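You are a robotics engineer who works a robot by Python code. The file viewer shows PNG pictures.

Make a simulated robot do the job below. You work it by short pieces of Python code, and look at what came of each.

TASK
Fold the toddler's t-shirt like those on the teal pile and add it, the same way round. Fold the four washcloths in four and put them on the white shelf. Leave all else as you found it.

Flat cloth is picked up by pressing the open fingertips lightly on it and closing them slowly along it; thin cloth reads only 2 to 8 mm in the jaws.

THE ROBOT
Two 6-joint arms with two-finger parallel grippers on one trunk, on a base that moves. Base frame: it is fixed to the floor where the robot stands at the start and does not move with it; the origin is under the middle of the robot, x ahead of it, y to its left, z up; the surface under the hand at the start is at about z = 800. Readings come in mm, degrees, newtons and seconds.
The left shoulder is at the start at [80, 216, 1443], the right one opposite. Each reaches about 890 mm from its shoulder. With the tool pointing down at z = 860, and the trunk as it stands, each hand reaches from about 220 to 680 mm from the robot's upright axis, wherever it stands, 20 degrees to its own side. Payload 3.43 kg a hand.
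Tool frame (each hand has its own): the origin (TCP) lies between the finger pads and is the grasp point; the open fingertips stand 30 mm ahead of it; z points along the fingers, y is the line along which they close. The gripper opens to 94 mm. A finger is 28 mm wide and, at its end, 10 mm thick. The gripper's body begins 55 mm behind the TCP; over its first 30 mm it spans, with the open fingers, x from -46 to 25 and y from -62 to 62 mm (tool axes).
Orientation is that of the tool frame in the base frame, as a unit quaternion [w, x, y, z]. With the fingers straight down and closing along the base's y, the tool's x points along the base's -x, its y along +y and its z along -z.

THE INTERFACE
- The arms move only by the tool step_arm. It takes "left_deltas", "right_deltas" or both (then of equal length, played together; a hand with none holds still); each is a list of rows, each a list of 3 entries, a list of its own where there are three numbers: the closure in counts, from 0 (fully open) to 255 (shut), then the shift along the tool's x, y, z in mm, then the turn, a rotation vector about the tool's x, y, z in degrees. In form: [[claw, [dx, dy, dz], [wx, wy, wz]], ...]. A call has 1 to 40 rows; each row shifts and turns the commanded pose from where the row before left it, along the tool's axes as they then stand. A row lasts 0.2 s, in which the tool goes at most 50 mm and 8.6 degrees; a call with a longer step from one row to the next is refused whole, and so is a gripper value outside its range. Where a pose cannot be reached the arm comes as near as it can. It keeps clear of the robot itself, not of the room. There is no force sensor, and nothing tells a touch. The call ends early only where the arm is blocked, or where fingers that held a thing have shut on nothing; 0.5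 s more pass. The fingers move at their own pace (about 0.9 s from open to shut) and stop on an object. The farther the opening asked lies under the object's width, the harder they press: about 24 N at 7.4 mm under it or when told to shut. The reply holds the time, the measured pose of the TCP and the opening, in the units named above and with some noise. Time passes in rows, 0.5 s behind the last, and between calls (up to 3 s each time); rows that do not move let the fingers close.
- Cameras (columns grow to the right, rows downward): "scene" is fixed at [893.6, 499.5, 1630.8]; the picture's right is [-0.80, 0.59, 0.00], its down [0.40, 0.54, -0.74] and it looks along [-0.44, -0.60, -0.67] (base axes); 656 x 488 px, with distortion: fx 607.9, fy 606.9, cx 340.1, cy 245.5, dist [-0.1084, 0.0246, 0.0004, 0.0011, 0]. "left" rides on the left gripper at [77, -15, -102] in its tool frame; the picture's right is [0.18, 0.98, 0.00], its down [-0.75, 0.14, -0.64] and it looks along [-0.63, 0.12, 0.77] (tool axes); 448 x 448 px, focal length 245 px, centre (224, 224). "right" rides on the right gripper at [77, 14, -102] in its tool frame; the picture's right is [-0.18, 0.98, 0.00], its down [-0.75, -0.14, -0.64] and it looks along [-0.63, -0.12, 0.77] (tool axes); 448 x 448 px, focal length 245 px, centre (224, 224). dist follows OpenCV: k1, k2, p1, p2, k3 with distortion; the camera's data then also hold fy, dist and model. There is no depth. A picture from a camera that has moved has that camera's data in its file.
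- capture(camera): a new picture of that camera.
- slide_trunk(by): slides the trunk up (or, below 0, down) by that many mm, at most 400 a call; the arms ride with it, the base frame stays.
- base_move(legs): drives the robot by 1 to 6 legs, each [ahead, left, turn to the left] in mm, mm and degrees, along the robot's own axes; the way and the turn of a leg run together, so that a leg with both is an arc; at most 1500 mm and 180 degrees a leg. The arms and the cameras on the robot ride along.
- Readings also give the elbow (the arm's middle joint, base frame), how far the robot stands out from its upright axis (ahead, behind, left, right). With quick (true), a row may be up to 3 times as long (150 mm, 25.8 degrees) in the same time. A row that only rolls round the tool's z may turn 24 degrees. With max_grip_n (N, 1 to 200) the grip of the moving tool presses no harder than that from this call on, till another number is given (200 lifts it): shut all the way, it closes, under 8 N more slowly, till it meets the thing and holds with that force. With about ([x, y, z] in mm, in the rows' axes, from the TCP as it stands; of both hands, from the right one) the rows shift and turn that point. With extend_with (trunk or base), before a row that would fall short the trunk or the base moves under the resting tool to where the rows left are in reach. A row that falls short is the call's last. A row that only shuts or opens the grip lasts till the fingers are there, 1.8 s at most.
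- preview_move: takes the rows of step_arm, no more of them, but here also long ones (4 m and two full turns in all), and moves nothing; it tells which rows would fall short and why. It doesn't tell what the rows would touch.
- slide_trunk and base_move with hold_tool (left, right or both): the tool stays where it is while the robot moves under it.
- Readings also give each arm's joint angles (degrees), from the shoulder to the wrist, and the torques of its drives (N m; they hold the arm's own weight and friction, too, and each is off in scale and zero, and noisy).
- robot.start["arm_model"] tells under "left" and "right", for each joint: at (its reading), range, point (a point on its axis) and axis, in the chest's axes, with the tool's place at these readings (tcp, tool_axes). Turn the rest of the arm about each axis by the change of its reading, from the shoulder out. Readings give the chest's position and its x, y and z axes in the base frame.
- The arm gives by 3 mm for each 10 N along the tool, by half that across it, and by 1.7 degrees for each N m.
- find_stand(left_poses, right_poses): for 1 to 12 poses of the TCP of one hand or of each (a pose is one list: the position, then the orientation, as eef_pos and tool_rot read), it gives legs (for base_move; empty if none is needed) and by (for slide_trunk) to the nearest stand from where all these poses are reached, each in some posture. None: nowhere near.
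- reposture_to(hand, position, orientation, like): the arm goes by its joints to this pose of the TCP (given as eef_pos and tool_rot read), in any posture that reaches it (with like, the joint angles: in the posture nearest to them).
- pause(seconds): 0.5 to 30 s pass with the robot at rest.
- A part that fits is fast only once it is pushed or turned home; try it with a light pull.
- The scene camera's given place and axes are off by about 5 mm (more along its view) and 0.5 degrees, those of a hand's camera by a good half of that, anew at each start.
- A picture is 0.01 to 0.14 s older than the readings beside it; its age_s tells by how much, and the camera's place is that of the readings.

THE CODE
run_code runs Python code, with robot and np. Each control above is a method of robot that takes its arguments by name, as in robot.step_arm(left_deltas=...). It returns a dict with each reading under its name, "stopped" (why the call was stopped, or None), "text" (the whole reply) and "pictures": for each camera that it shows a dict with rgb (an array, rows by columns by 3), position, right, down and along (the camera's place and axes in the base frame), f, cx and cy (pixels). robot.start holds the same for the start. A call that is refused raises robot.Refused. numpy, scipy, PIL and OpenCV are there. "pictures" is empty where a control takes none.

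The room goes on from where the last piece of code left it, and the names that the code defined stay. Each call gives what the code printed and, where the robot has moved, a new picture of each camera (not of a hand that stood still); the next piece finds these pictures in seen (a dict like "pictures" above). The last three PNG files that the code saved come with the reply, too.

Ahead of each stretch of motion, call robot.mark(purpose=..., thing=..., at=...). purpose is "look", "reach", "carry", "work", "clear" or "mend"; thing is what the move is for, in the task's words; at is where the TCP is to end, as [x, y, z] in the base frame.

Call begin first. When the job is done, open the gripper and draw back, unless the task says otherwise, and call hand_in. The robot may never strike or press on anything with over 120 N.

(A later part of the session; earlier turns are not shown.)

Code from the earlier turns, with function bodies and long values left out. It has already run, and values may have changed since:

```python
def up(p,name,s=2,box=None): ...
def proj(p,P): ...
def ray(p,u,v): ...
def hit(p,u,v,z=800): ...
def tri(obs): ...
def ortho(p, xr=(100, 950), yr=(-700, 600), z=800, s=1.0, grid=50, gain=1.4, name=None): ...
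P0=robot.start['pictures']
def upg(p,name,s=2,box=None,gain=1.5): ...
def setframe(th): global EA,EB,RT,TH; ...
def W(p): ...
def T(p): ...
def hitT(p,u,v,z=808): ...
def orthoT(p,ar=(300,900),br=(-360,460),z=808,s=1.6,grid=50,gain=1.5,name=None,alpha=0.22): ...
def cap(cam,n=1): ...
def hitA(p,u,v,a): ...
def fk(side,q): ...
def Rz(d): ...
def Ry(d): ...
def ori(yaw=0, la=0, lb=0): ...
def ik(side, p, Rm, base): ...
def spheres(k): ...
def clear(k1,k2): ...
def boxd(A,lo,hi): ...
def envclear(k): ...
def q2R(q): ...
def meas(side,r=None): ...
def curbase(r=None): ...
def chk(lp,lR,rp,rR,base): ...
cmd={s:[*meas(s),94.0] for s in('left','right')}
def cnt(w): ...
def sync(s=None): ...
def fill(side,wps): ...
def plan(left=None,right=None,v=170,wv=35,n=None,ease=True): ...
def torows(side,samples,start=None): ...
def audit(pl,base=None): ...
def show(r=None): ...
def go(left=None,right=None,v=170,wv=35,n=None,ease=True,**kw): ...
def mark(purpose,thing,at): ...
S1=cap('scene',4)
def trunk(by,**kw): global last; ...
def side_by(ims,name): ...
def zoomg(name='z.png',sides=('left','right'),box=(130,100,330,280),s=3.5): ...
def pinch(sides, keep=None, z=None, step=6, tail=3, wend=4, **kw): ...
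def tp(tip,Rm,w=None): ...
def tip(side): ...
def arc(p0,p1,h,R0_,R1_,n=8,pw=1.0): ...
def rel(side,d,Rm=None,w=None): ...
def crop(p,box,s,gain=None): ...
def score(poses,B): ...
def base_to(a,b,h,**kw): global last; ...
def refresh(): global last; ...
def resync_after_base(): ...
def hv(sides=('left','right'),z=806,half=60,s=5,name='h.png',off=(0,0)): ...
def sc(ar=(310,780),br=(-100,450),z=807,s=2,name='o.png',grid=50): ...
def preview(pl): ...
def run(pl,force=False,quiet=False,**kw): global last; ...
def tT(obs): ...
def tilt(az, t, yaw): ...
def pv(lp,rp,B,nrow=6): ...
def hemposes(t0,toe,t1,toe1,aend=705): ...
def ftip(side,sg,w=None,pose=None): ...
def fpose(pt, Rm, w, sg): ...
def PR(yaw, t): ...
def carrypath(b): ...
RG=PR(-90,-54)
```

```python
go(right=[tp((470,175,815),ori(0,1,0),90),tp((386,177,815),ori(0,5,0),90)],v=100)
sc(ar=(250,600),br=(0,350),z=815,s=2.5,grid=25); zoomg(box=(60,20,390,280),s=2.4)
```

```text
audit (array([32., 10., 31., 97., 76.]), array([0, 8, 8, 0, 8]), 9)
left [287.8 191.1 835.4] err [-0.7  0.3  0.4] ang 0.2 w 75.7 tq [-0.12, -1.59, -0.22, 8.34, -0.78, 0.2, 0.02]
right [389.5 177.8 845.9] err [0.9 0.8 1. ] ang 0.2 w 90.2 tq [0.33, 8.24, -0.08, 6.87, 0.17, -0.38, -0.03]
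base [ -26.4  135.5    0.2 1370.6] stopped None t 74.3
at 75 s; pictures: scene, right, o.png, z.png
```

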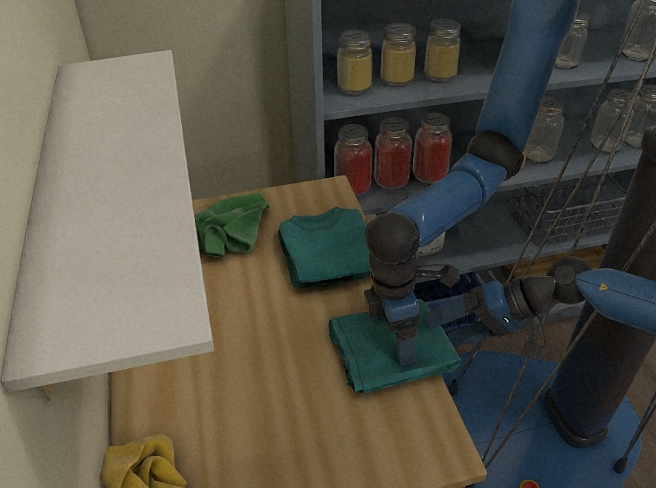

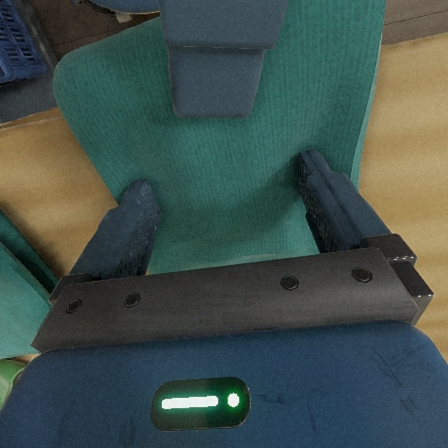

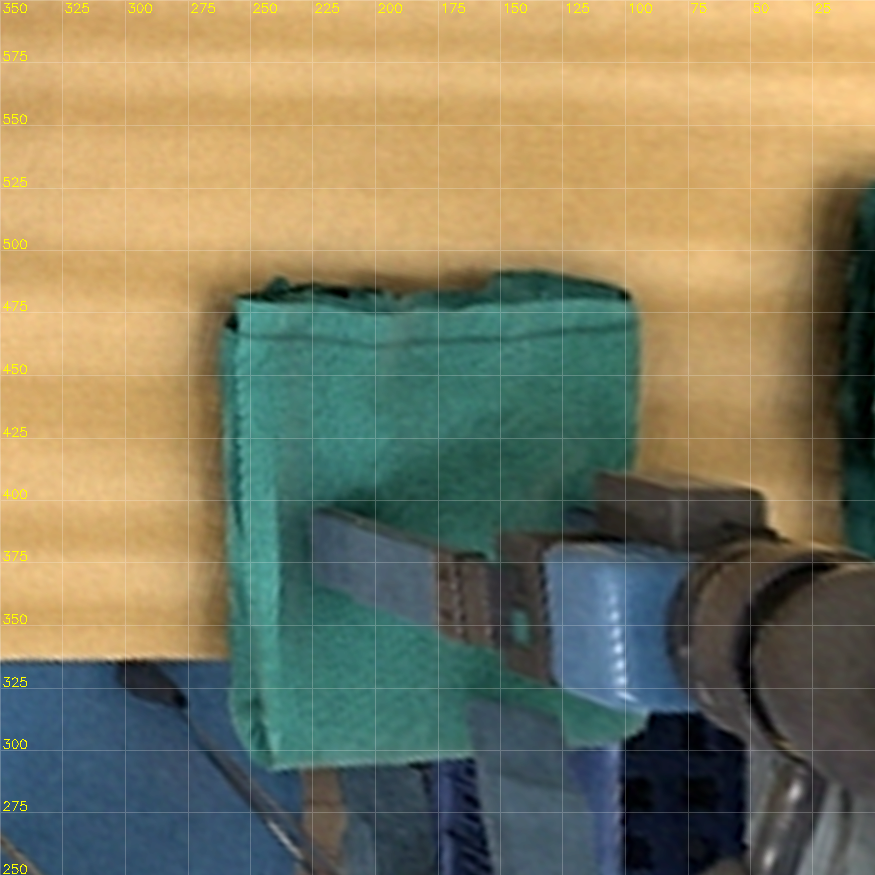

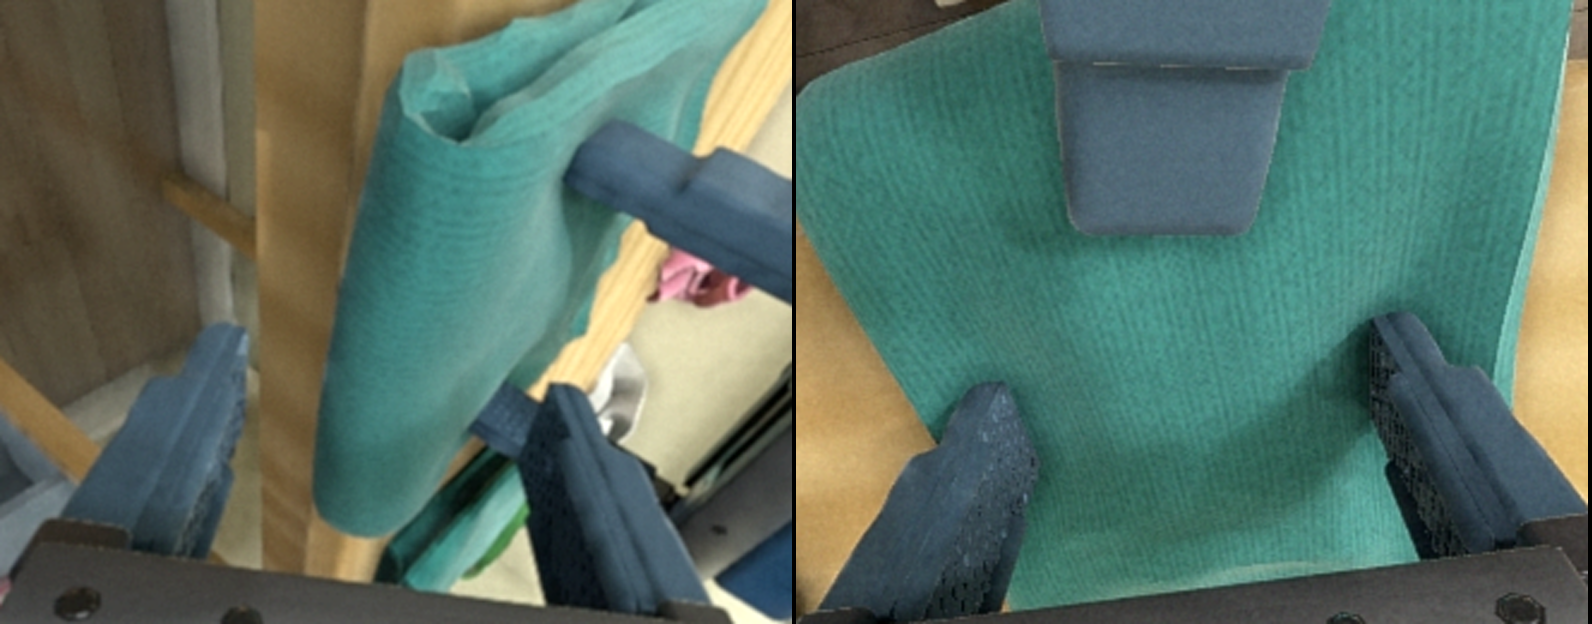

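```python
seq=[((302,787),72),((314,787),66),((323,789),62),((326,795),54),((327,801),44),((327,804),34),((327,805),24),((327,805),14),((327,805),0),((327,805),0)]
pl={'left':[fpose((a,177,z),RG,max(w,8),-1)[:2]+(w,) for (a,z),w in seq]}
print(audit(pl),preview(pl)['text'])
run(pl); zoomg(box=(60,20,390,280),s=2.4)
```

```text
(array([34., 10., 10., 71., 76.]), array([0, 0, 4, 2, 0]), 10) every row is in reach
audit (array([34., 10., 10., 71., 76.]), array([0, 0, 4, 2, 0]), 10)
left [305.8 184.6 826. ] err [-0.1 -0.1  0.7] ang 0.1 w 10.5 tq [-0.5, -2.12, -0.25, 7.55, -0.28, 0.2, 0.02]
right [389.4 177.7 845.7] err [0.8 0.7 0.8] ang 0.2 w 90.0 tq [0.3, 8.61, -0.27, 7.6, -0.02, 0.04, 0.0]
base [ -26.5  135.4    0.2 1370.6] stopped None t 77.3
at 78 s; pictures: scene, left, z.png
```

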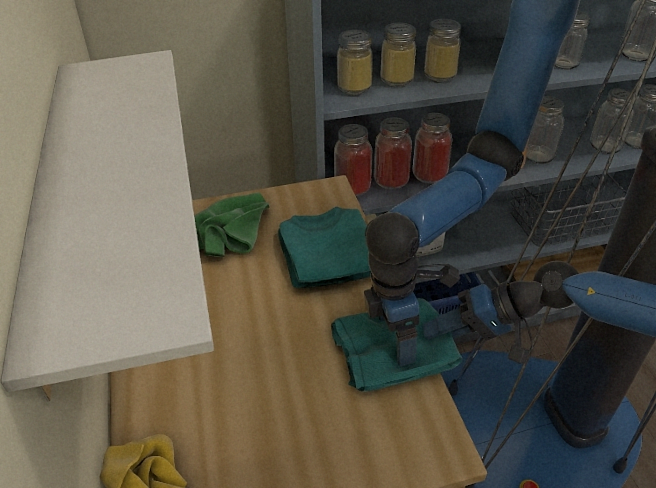

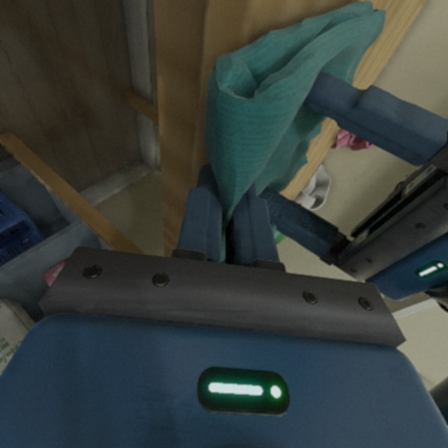

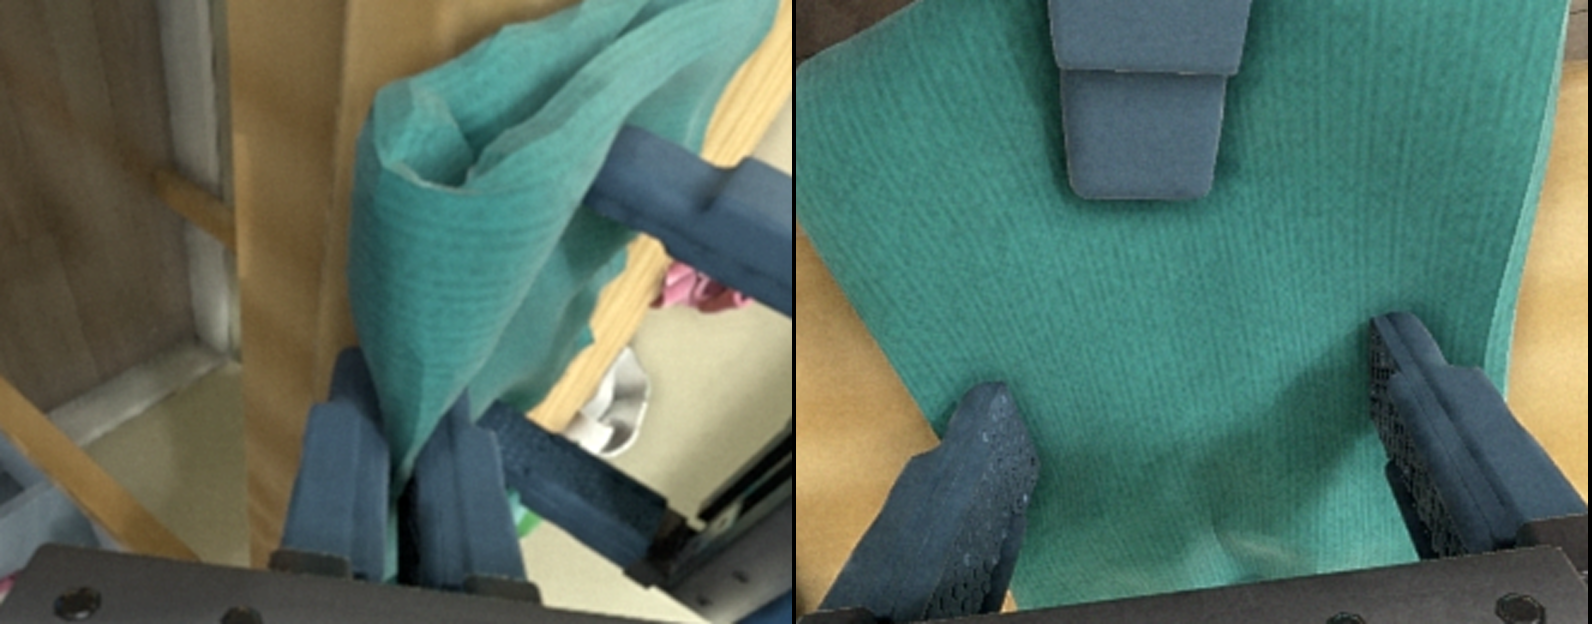

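```python
mark('clear',"toddler's t-shirt",(285,-210,890))
go(right=[tp((400,172,850),ori(0,6,-3),90),tp((410,90,872),ori(0,0,-6),80),tp((340,-90,872),ori(0,-6,-4),60),tp((285,-205,850),ori(0,-10,0),50)],v=200)
mark('carry',"toddler's t-shirt",(430,-10,866))
trunk(58)
print(tip('left'))
pl=plan(left=[tp((352,177,900),PR(-90,-42)),tp((395,170,955),PR(-85,-26)),tp((428,125,995),PR(-62,-10)),tp((437,30,1010),PR(-25,12)),tp((437,-70,1012),PR(0,24))],v=130,wv=32)
run(pl); sc(ar=(250,650),br=(-300,300),z=840,s=1.8)
```

```text
audit (array([35.,  4., 41., 79., 90.]), array([0, 2, 0, 0, 0]), 13)
Traceback (most recent call last):
  File "code47", line 3, in <module>
    go(right=[tp((400,172,850),ori(0,6,-3),90),tp((410,90,872),ori(0,0,-6),80),tp((340,-90,872),ori(0,-6,-4),60),tp((285,-205,850),ori(0,-10,0),50)],v=200)
    ~~^^^^^^^^^^^^^^^^^^^^^^^^^^^^^^^^^^^^^^^^^^^^^^^^^^^^^^^^^^^^^^^^^^^^^^^^^^^^^^^^^^^^^^^^^^^^^^^^^^^^^^^^^^^^^^^^^^^^^^^^^^^^^^^^^^^^^^^^^^^^^^^^^^^^^
  File "code8", line 69, in go
    def go(left=None,right=None,v=170,wv=35,n=None,ease=True,**kw): return run(plan(left,right,v,wv,n,ease),**kw)
                                                                           ~~~^^^^^^^^^^^^^^^^^^^^^^^^^^^^^^^^^^^
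  File "code27", line 8, in run
    r=preview(pl); assert 'every row is in reach' in r['text'], r['text']
                          ^^^^^^^^^^^^^^^^^^^^^^^^^^^^^^^^^^^^
AssertionError: right hand would fall short: row 12, 13 (row 12: the arm would meet the robot's body; short by 6.0 mm and 0.0 degrees; the last pose is in reach with the trunk moved by -50.0 mm; with extend_with the robot looks for a place from which the rows are in reach)
at 78 s; pictures: scene
```

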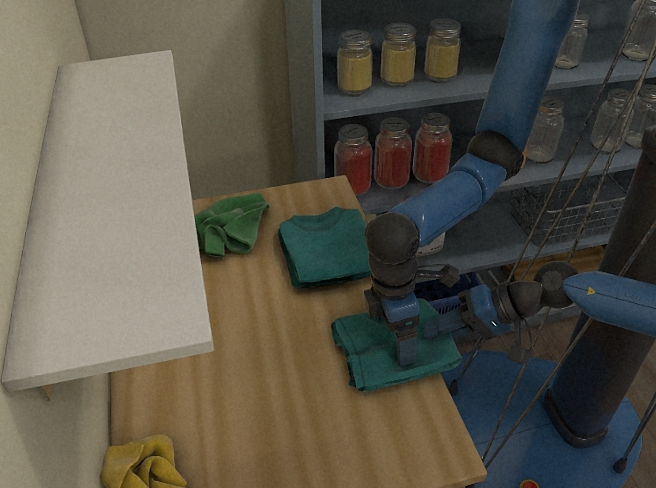

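```python
mark('clear',"toddler's t-shirt",(305,-235,880))
go(right=[tp((400,172,850),ori(0,6,-3),90),tp((410,90,872),ori(0,0,-6),80),tp((360,-90,872),ori(0,-3,-4),60),tp((305,-238,852),ori(0,-4,-2),50)],v=200)
mark('carry',"toddler's t-shirt",(430,-10,866))
trunk(58)
print(tip('left'))
pl=plan(left=[tp((352,177,900),PR(-90,-42)),tp((395,170,955),PR(-85,-26)),tp((428,125,995),PR(-62,-10)),tp((437,30,1010),PR(-25,12)),tp((437,-70,1012),PR(0,24))],v=130,wv=32)
run(pl); sc(ar=(250,650),br=(-300,300),z=840,s=1.8);
```

```text
audit (array([35.,  3., 41., 79., 90.]), array([0, 6, 0, 0, 0]), 13)
left [305.6 184.6 826. ] err [-0.3 -0.1  0.7] ang 0.1 w 10.5 tq [-0.6, -1.25, -0.32, 7.5, -0.46, 0.16, 0.01]
right [ 303.4 -239.1  882. ] err [ 0.4 -0.1  0.1] ang 0.2 w 51.0 tq [-0.31, 3.38, -0.07, 7.7, -0.01, 0.13, 0.05]
base [ -26.4  135.2    0.2 1370.6] stopped None t 80.7
left [305.3 184.7 883.4] err [-0.6 -0.  -0.1] ang 0.2 w 10.4 tq [-0.09, -1.29, -0.77, 8.27, -0.72, 0.27, -0.11]
right [ 303.3 -238.7  939.4] err [ 0.4  0.4 -0.7] ang 0.3 w 51.0 tq [0.15, 4.0, -0.16, 7.89, 0.08, -0.1, 0.02]
base [ -26.4  135.3    0.2 1428.8] stopped None t 82.0
[329.35114101 177.         866.43606798]
audit (array([  7.,   6., 137., 111., 141.]), array([12,  0, 21,  0,  0]), 22)
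left [ 429.1  -58.8 1038.2] err [-0.1 -0.6 -0.3] ang 0.1 w 9.7 tq [1.29, 18.84, -0.33, 8.67, 0.32, 0.39, 0.04]
right [ 303.3 -238.9  939.8] err [ 0.4  0.1 -0.3] ang 0.3 w 51.0 tq [0.08, 3.68, -0.17, 7.67, 0.06, 0.03, -0.01]
base [ -26.5  135.     0.2 1428.8] stopped None t 86.8
at 87 s; pictures: scene, right, left, o.png
```

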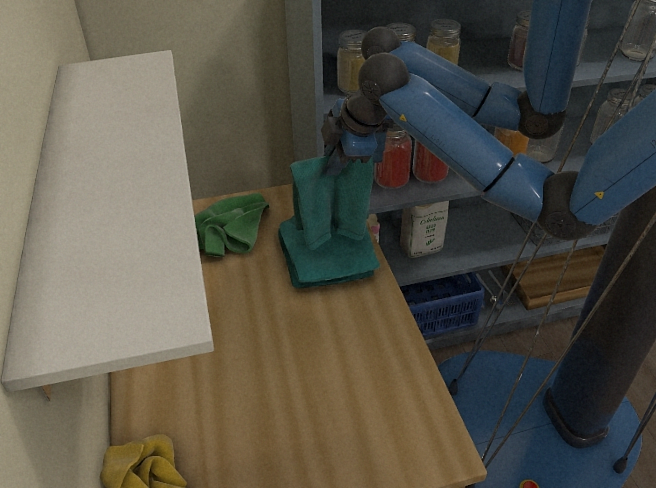

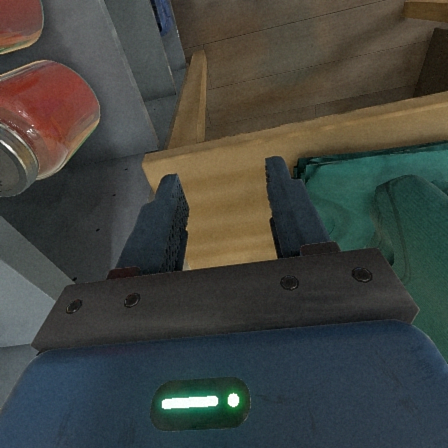

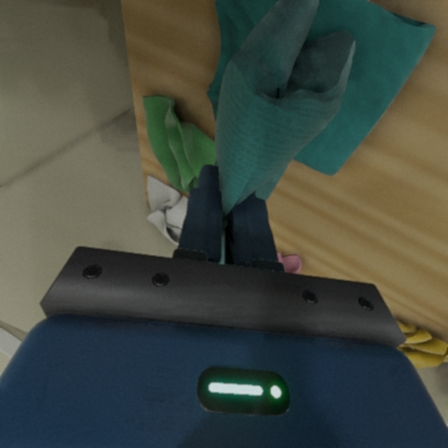

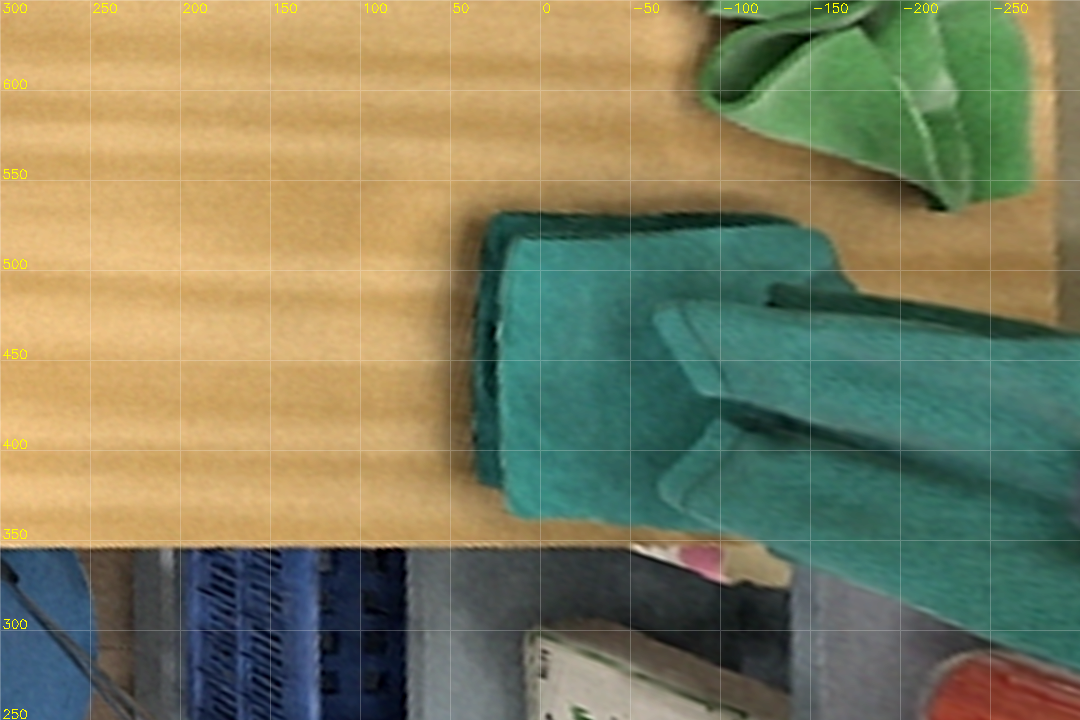

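```python
S7=cap('scene',4);L7=cap('left',3);R7=cap('right',3)
side_by([crop(S7,(270,130,400,295),6),crop(L7,(180,0,440,240),3.8)],'a.png')
side_by([crop(R7,(270,120,448,350),4)],'b.png')
```

```text
at 88 s; pictures: a.png, b.png
```

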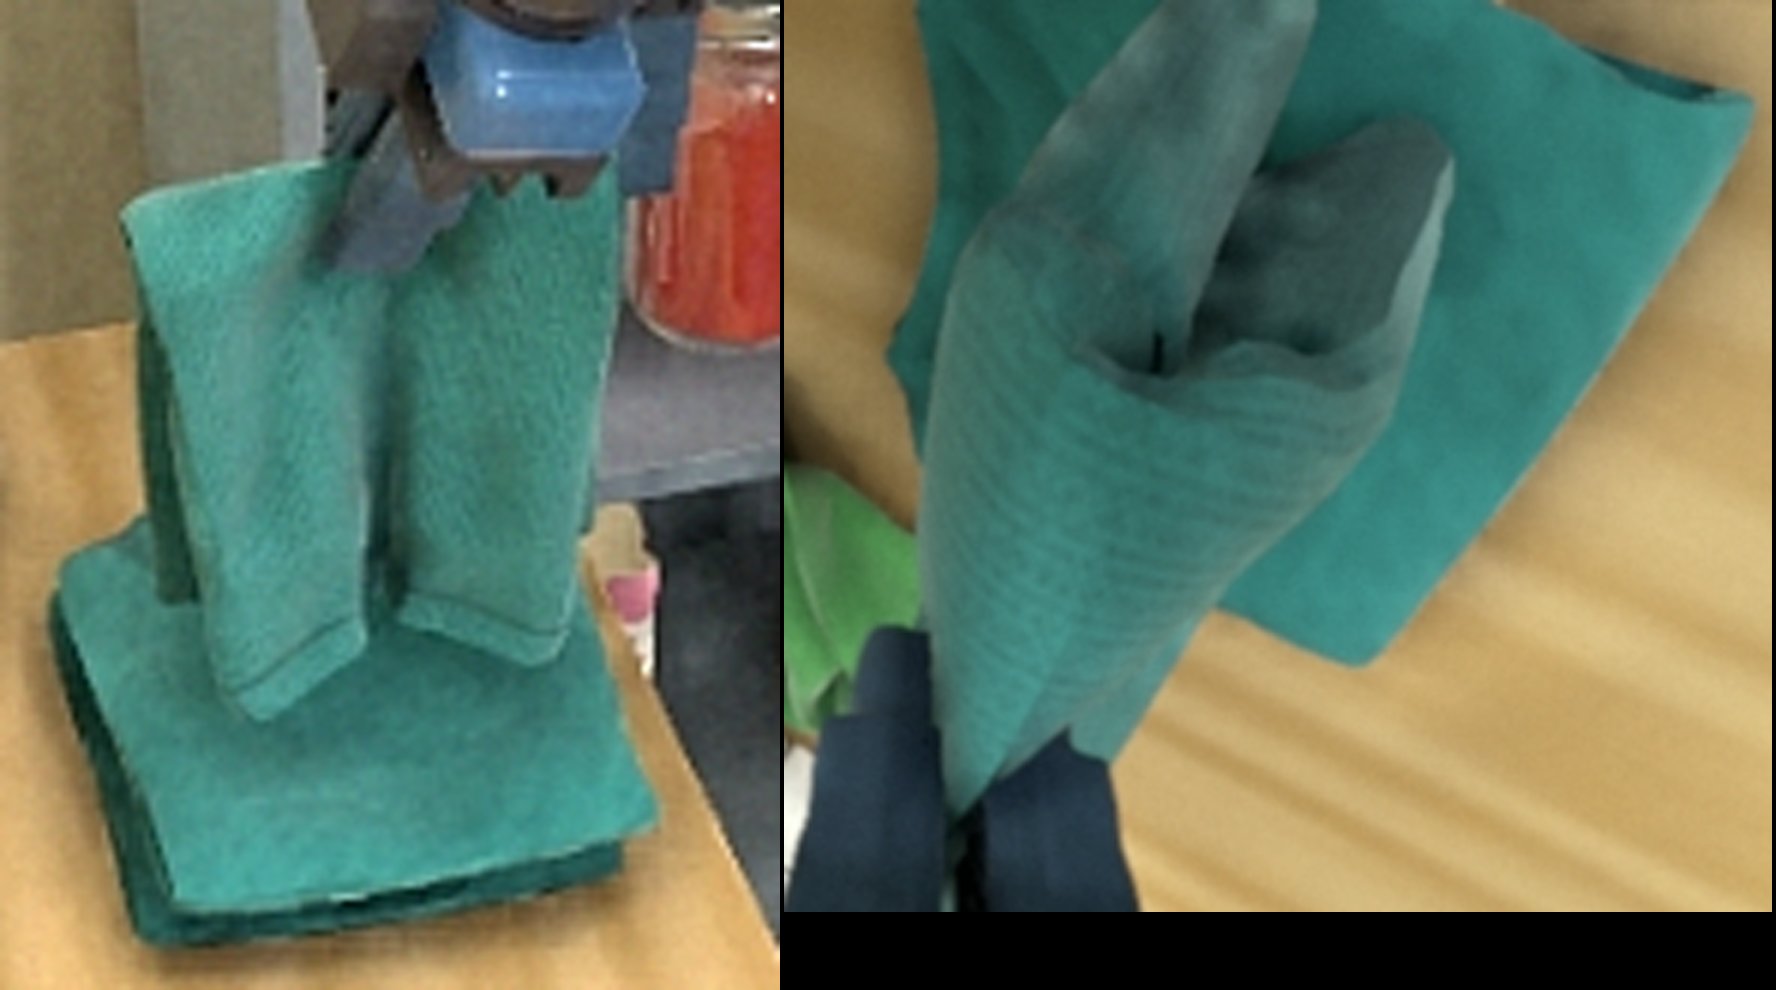

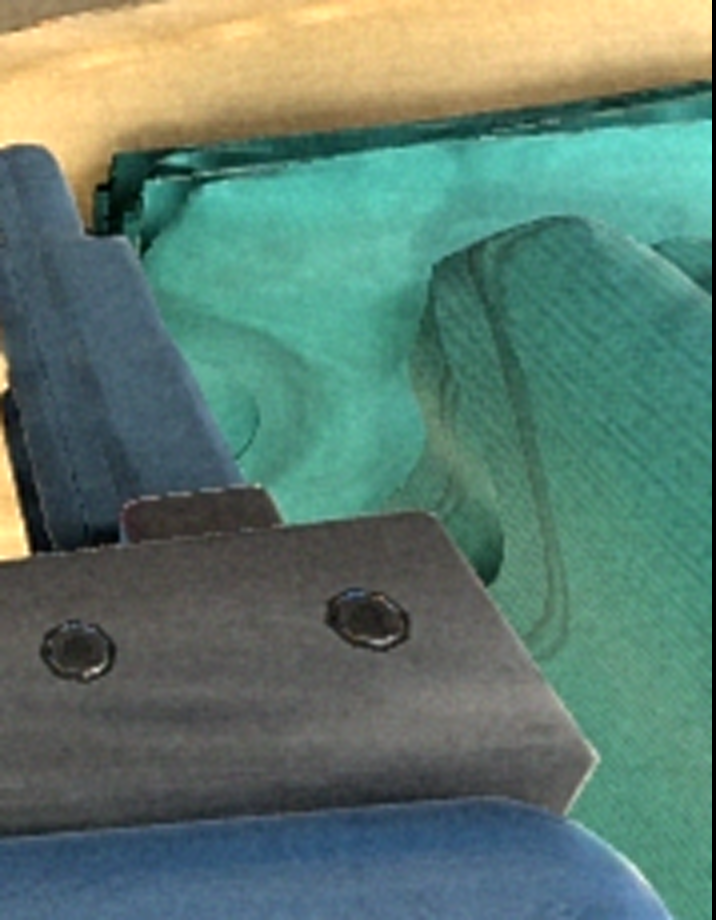

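```python
pl=plan(left=[tp((442,-150,1012),PR(0,24)),tp((443,-203,1000),PR(0,25)),tp((443,-200,978),PR(0,28)),tp((443,-160,962),PR(0,37)),tp((443,-110,935),PR(0,49)),tp((443,-62,898),PR(0,59))],v=90,wv=30)
print(audit(pl),preview(pl)['text'])
run(pl); S8=sc(ar=(250,650),br=(-300,300),z=850,s=1.8); R8=cap('right',2); side_by([crop(S8,(260,160,420,310),6),crop(R8,(230,100,448,330),4)],'a.png')
```

```text
(array([ 25.,   6.,  16.,  80., 141.]), array([ 0,  0,  8, 19,  0]), 20) every row is in reach
audit (array([ 25.,   6.,  16.,  80., 141.]), array([ 0,  0,  8, 19,  0]), 20)
left [435.4 -36.9 913. ] err [0.1 0.3 0.1] ang 0.2 w 9.5 tq [-0.09, 14.91, -0.01, 8.21, 1.16, 0.21, -0.01]
right [ 303.4 -238.9  939.8] err [ 0.5  0.2 -0.3] ang 0.3 w 51.0 tq [0.15, 3.98, -0.2, 7.77, 0.03, 0.03, 0.02]
base [ -26.4  135.2    0.2 1428.8] stopped None t 92.4
at 93 s; pictures: scene, left, o.png, a.png
```

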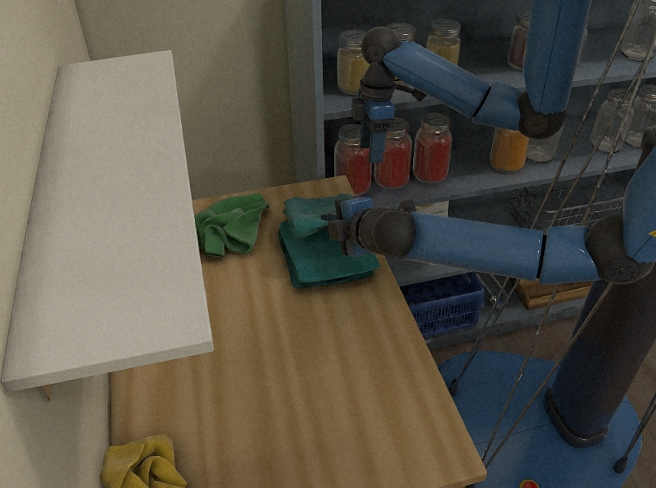

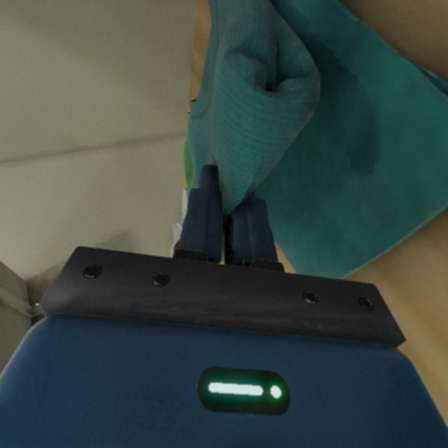

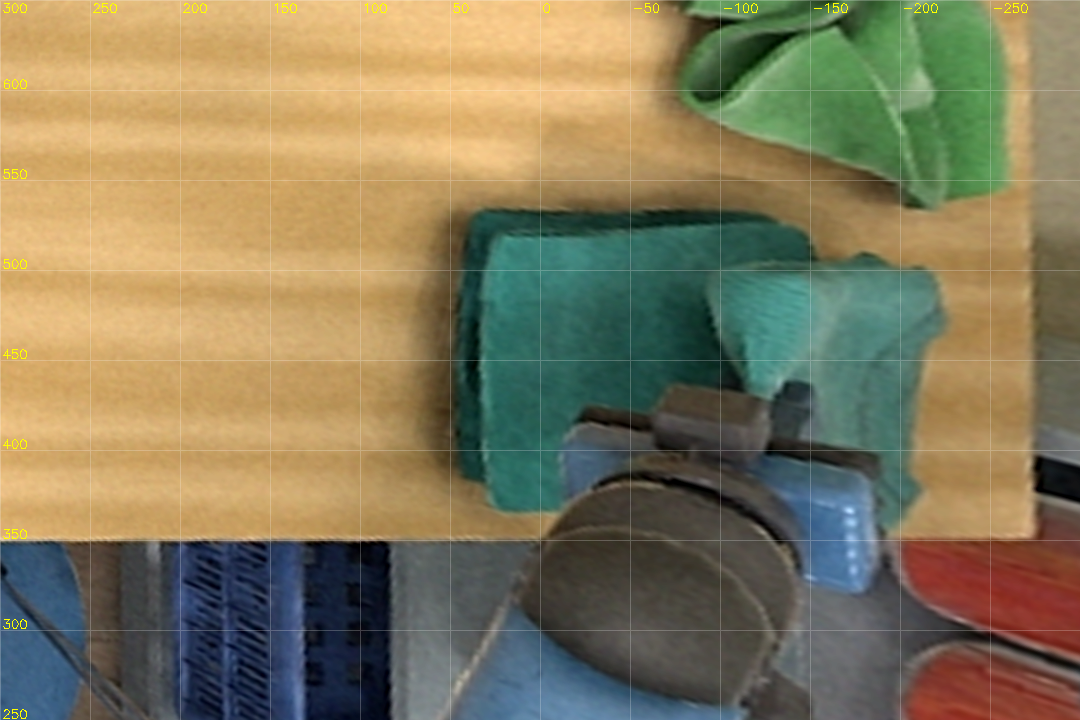

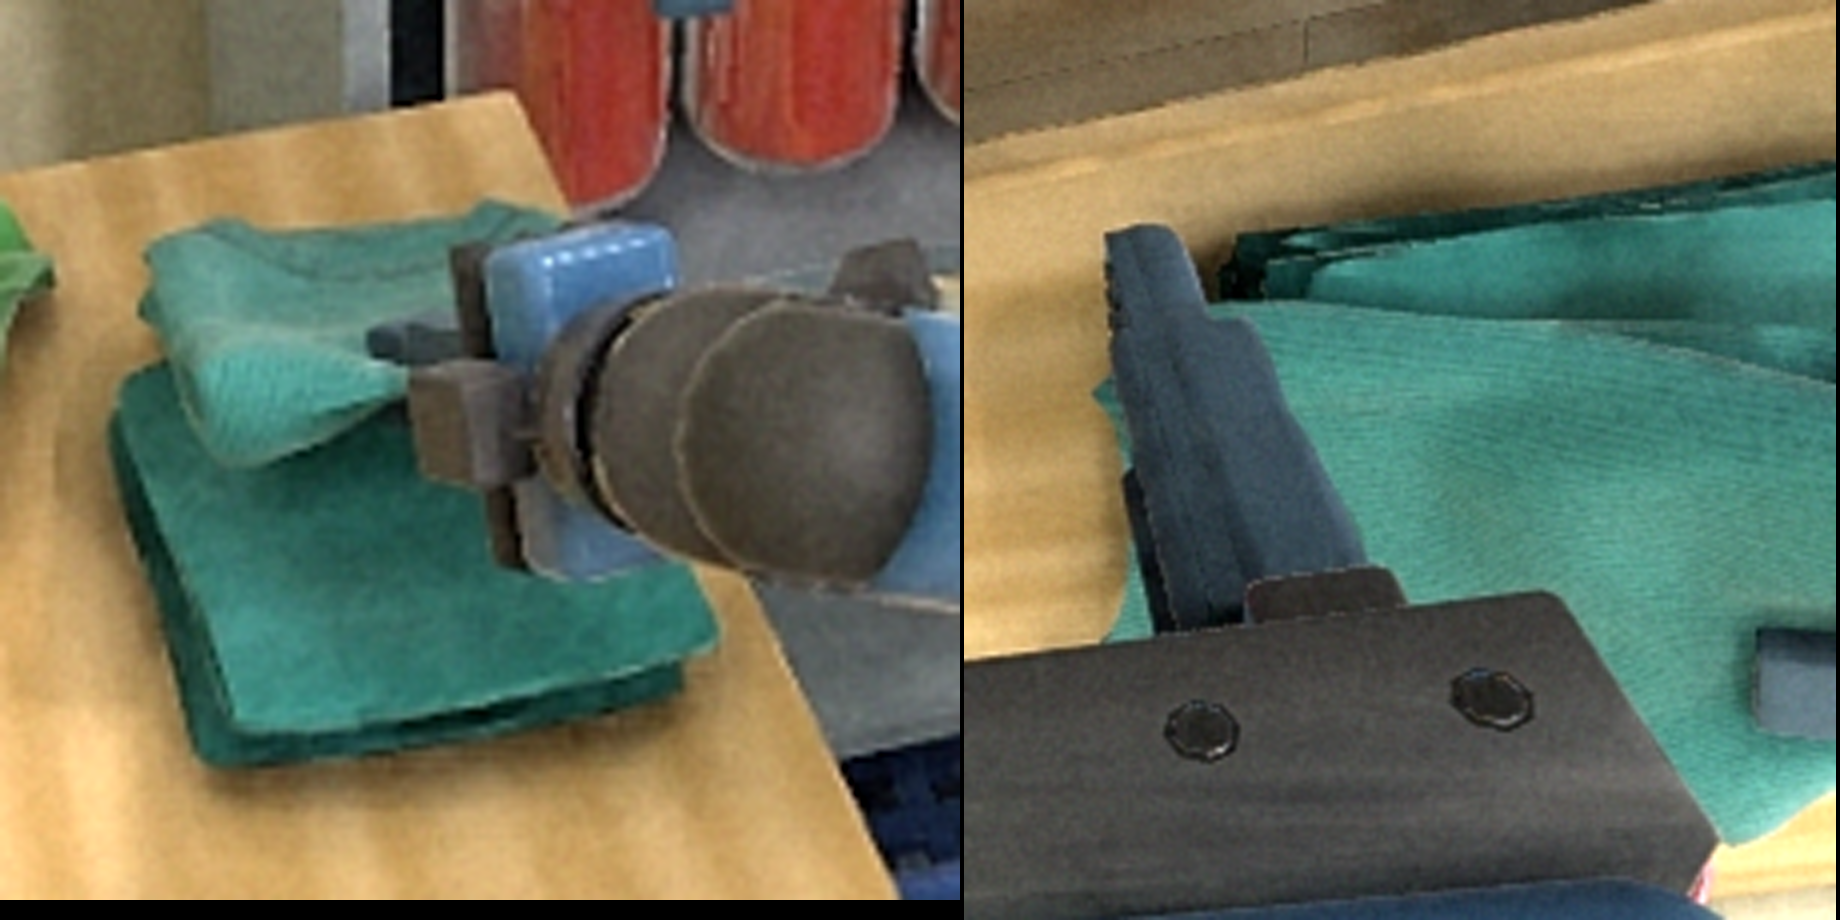

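```python
pl=plan(left=[tp((451,-40,878),PR(-3,63)),tp((452,-13,857),PR(-3,66))],v=60,wv=30)
run(pl); S8=sc(ar=(250,650),br=(-300,300),z=850,s=1.8); R8=cap('right',2); side_by([crop(S8,(260,160,420,310),6),crop(R8,(230,100,448,330),4)],'a.png')
```

```text
audit (array([ 35.,   6., 186.,  26., 141.]), array([6, 0, 0, 6, 0]), 7)
left [445.3  13.4 869. ] err [-0.3 -0.4  0.2] ang 0.5 w 9.4 tq [-0.88, 13.47, -0.33, 7.48, 1.36, -0.03, 0.04]
right [ 303.4 -238.7  939.8] err [ 0.5  0.3 -0.3] ang 0.3 w 51.0 tq [0.12, 3.77, -0.16, 7.67, 0.07, -0.01, 0.03]
base [ -26.4  135.3    0.2 1428.8] stopped None t 98.2
at 99 s; pictures: scene, left, o.png, a.png
```

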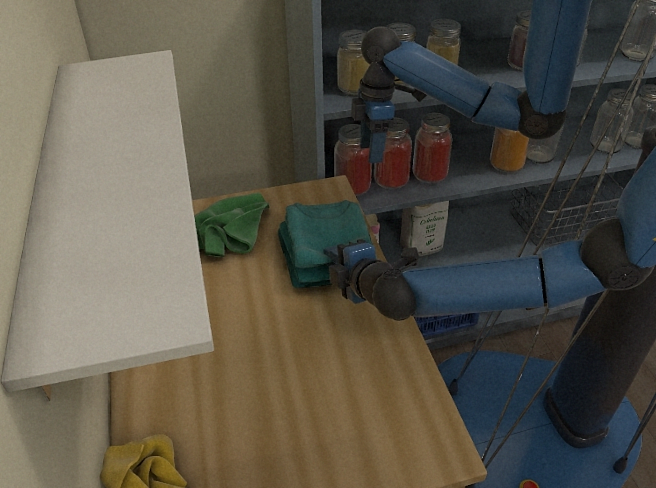

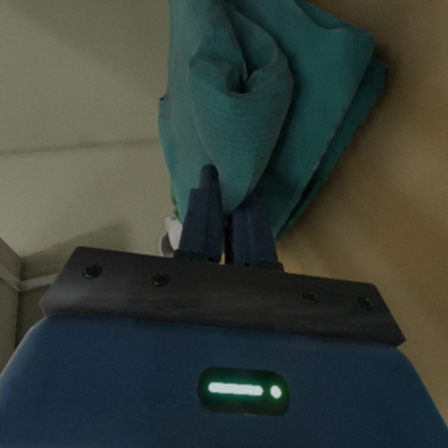

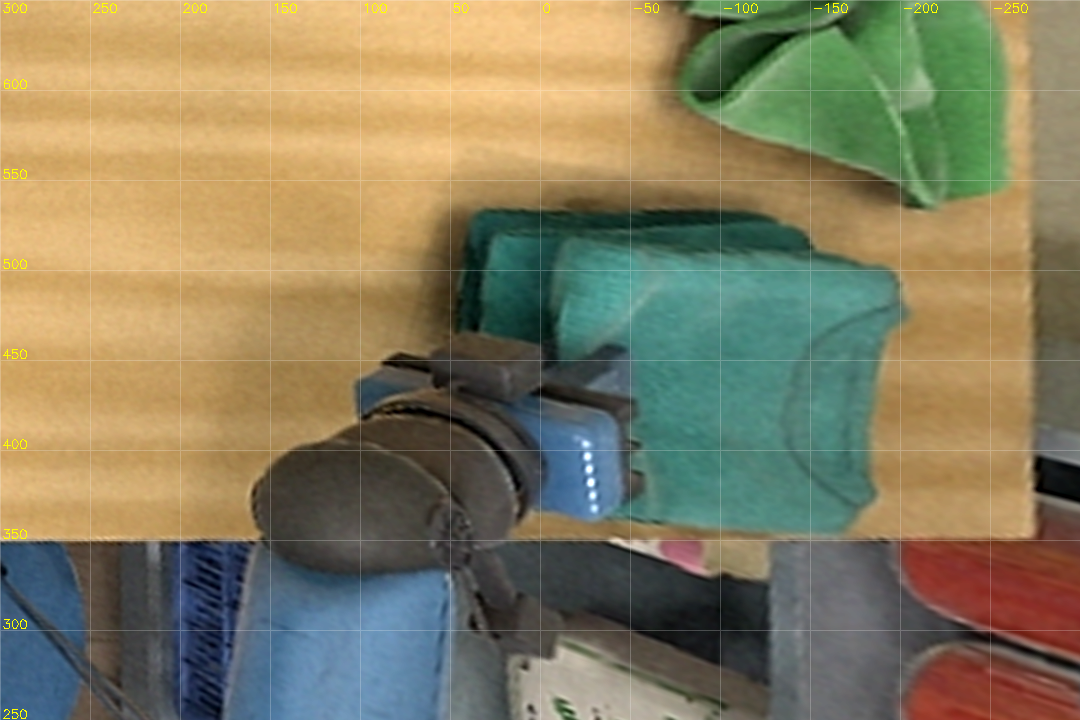

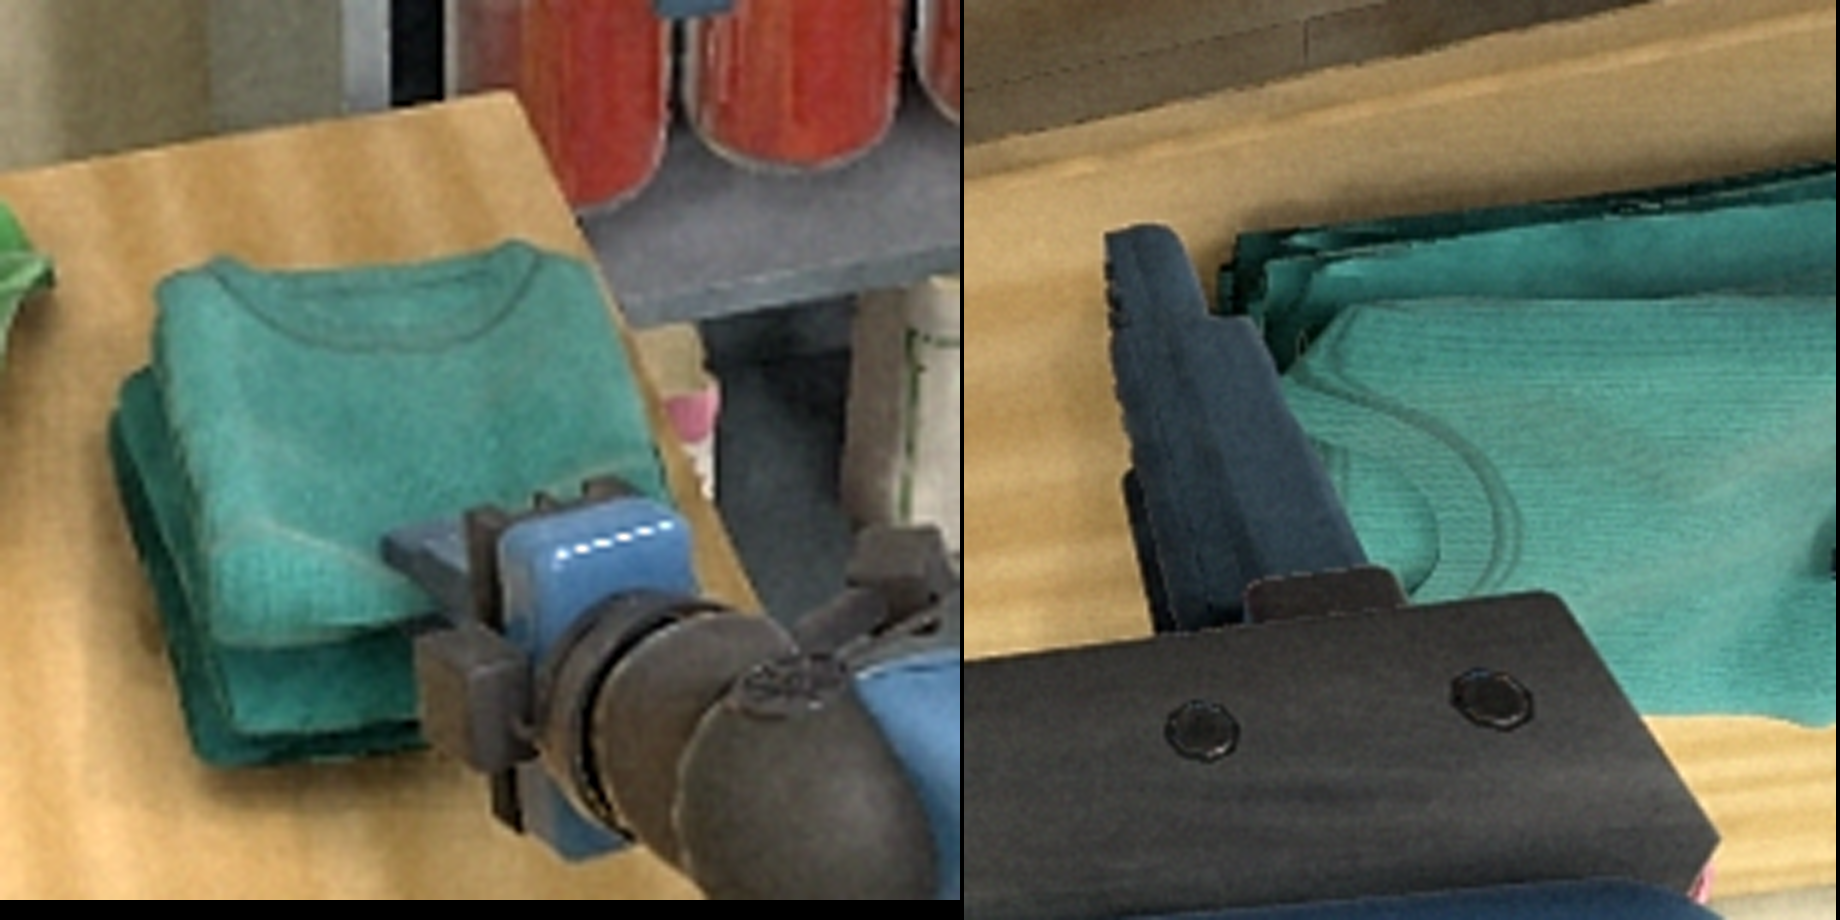

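```python
print('near neck pt',tT([(S8,260+515/6,160+242/6),(R8,230+(1280-964)/4,100+378/4)]))
print('near shoulder',tT([(S8,260+590/6,160+268/6),(R8,230+(1352-964)/4,100+308/4)]))
print('neckline',tT([(S8,260+385/6,160+352/6),(R8,230+(1520-964)/4,100+530/4)]))
print('pile near neck pt',tT([(S1,265+648/9,190+152/9),(P0['right'],1130/3,243/3)]))
side_by([orthoT(S8,ar=(320,560),br=(-220,60),z=862,s=3,gain=2,grid=20),orthoT(S1,ar=(320,560),br=(-220,60),z=836,s=3,gain=2,grid=20)],'a.png')
```

```text
near neck pt (array([ 374.6, -169.9,  858. ]), [[2.1, 1.4], [-2.6, 5.1]])
near shoulder (array([ 355.3, -153.6,  857.4]), [[0.8, 0.4], [-1.0, 1.9]])
neckline (array([ 434. , -109.1,  867.5]), [[3.1, 2.2], [-3.6, 6.4]])
pile near neck pt (array([ 396.1, -183.2,  838.4]), [[-0.7, 0.1], [1.6, -2.1]])
at 99 s; pictures: a.png
```

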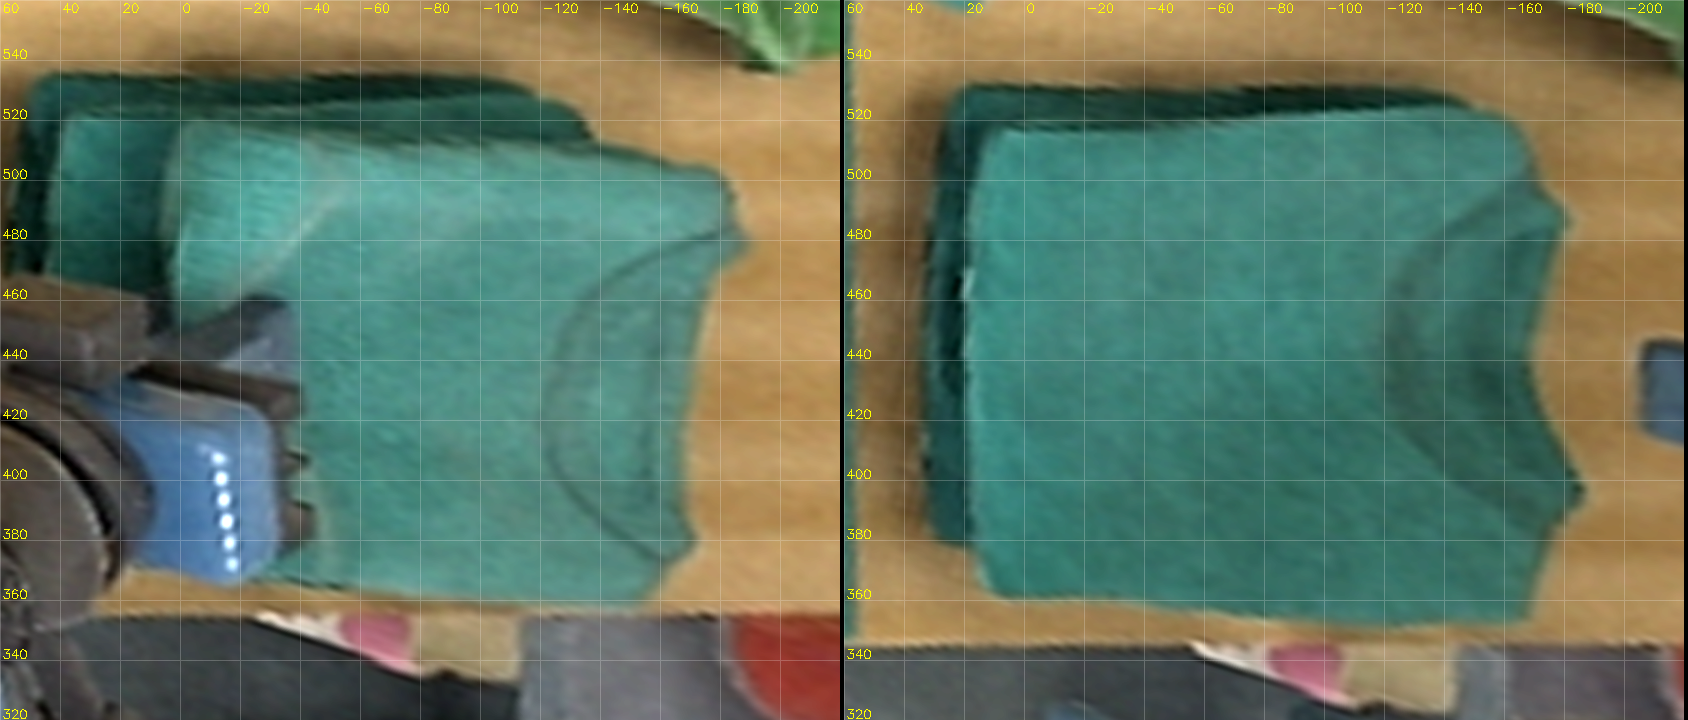

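```python
mark('clear',"toddler's t-shirt",(470,130,900))
Rm=cmd['left'][1]; f=ftip('left',1,9.5)
seq=[((0,0,-1),16),((0,0,-2),26),((0,2,-3),34),((0,10,-3),36),((-1,24,-3),36),((-2,40,-2),36),((-2,58,2),36),((-2,78,10),36)]
pl={'left':[fpose(f+d,Rm,w,1) for d,w in seq]}
run(pl); S9=sc(ar=(320,560),br=(-220,60),z=862,s=3,grid=20); L9=cap('left',2); R9=cap('right',2); side_by([crop(S9,(260,160,420,310),5),crop(L9,(100,0,400,270),2.8)],'a.png')
```

```text
audit (array([ 36.,   6., 237.,  28., 141.]), array([0, 0, 2, 0, 0]), 8)
left [443.   86.9 891.1] err [-0.3  0.5  0.2] ang 0.2 w 36.1 tq [0.47, 11.88, 0.08, 7.93, 1.55, -0.1, -0.03]
right [ 303.2 -238.5  940. ] err [ 0.3  0.5 -0.1] ang 0.3 w 51.0 tq [0.13, 3.73, -0.18, 7.74, 0.03, 0.03, -0.01]
base [ -26.6  135.6    0.2 1428.8] stopped None t 101.6
at 102 s; pictures: scene, left, o.png, a.png
```

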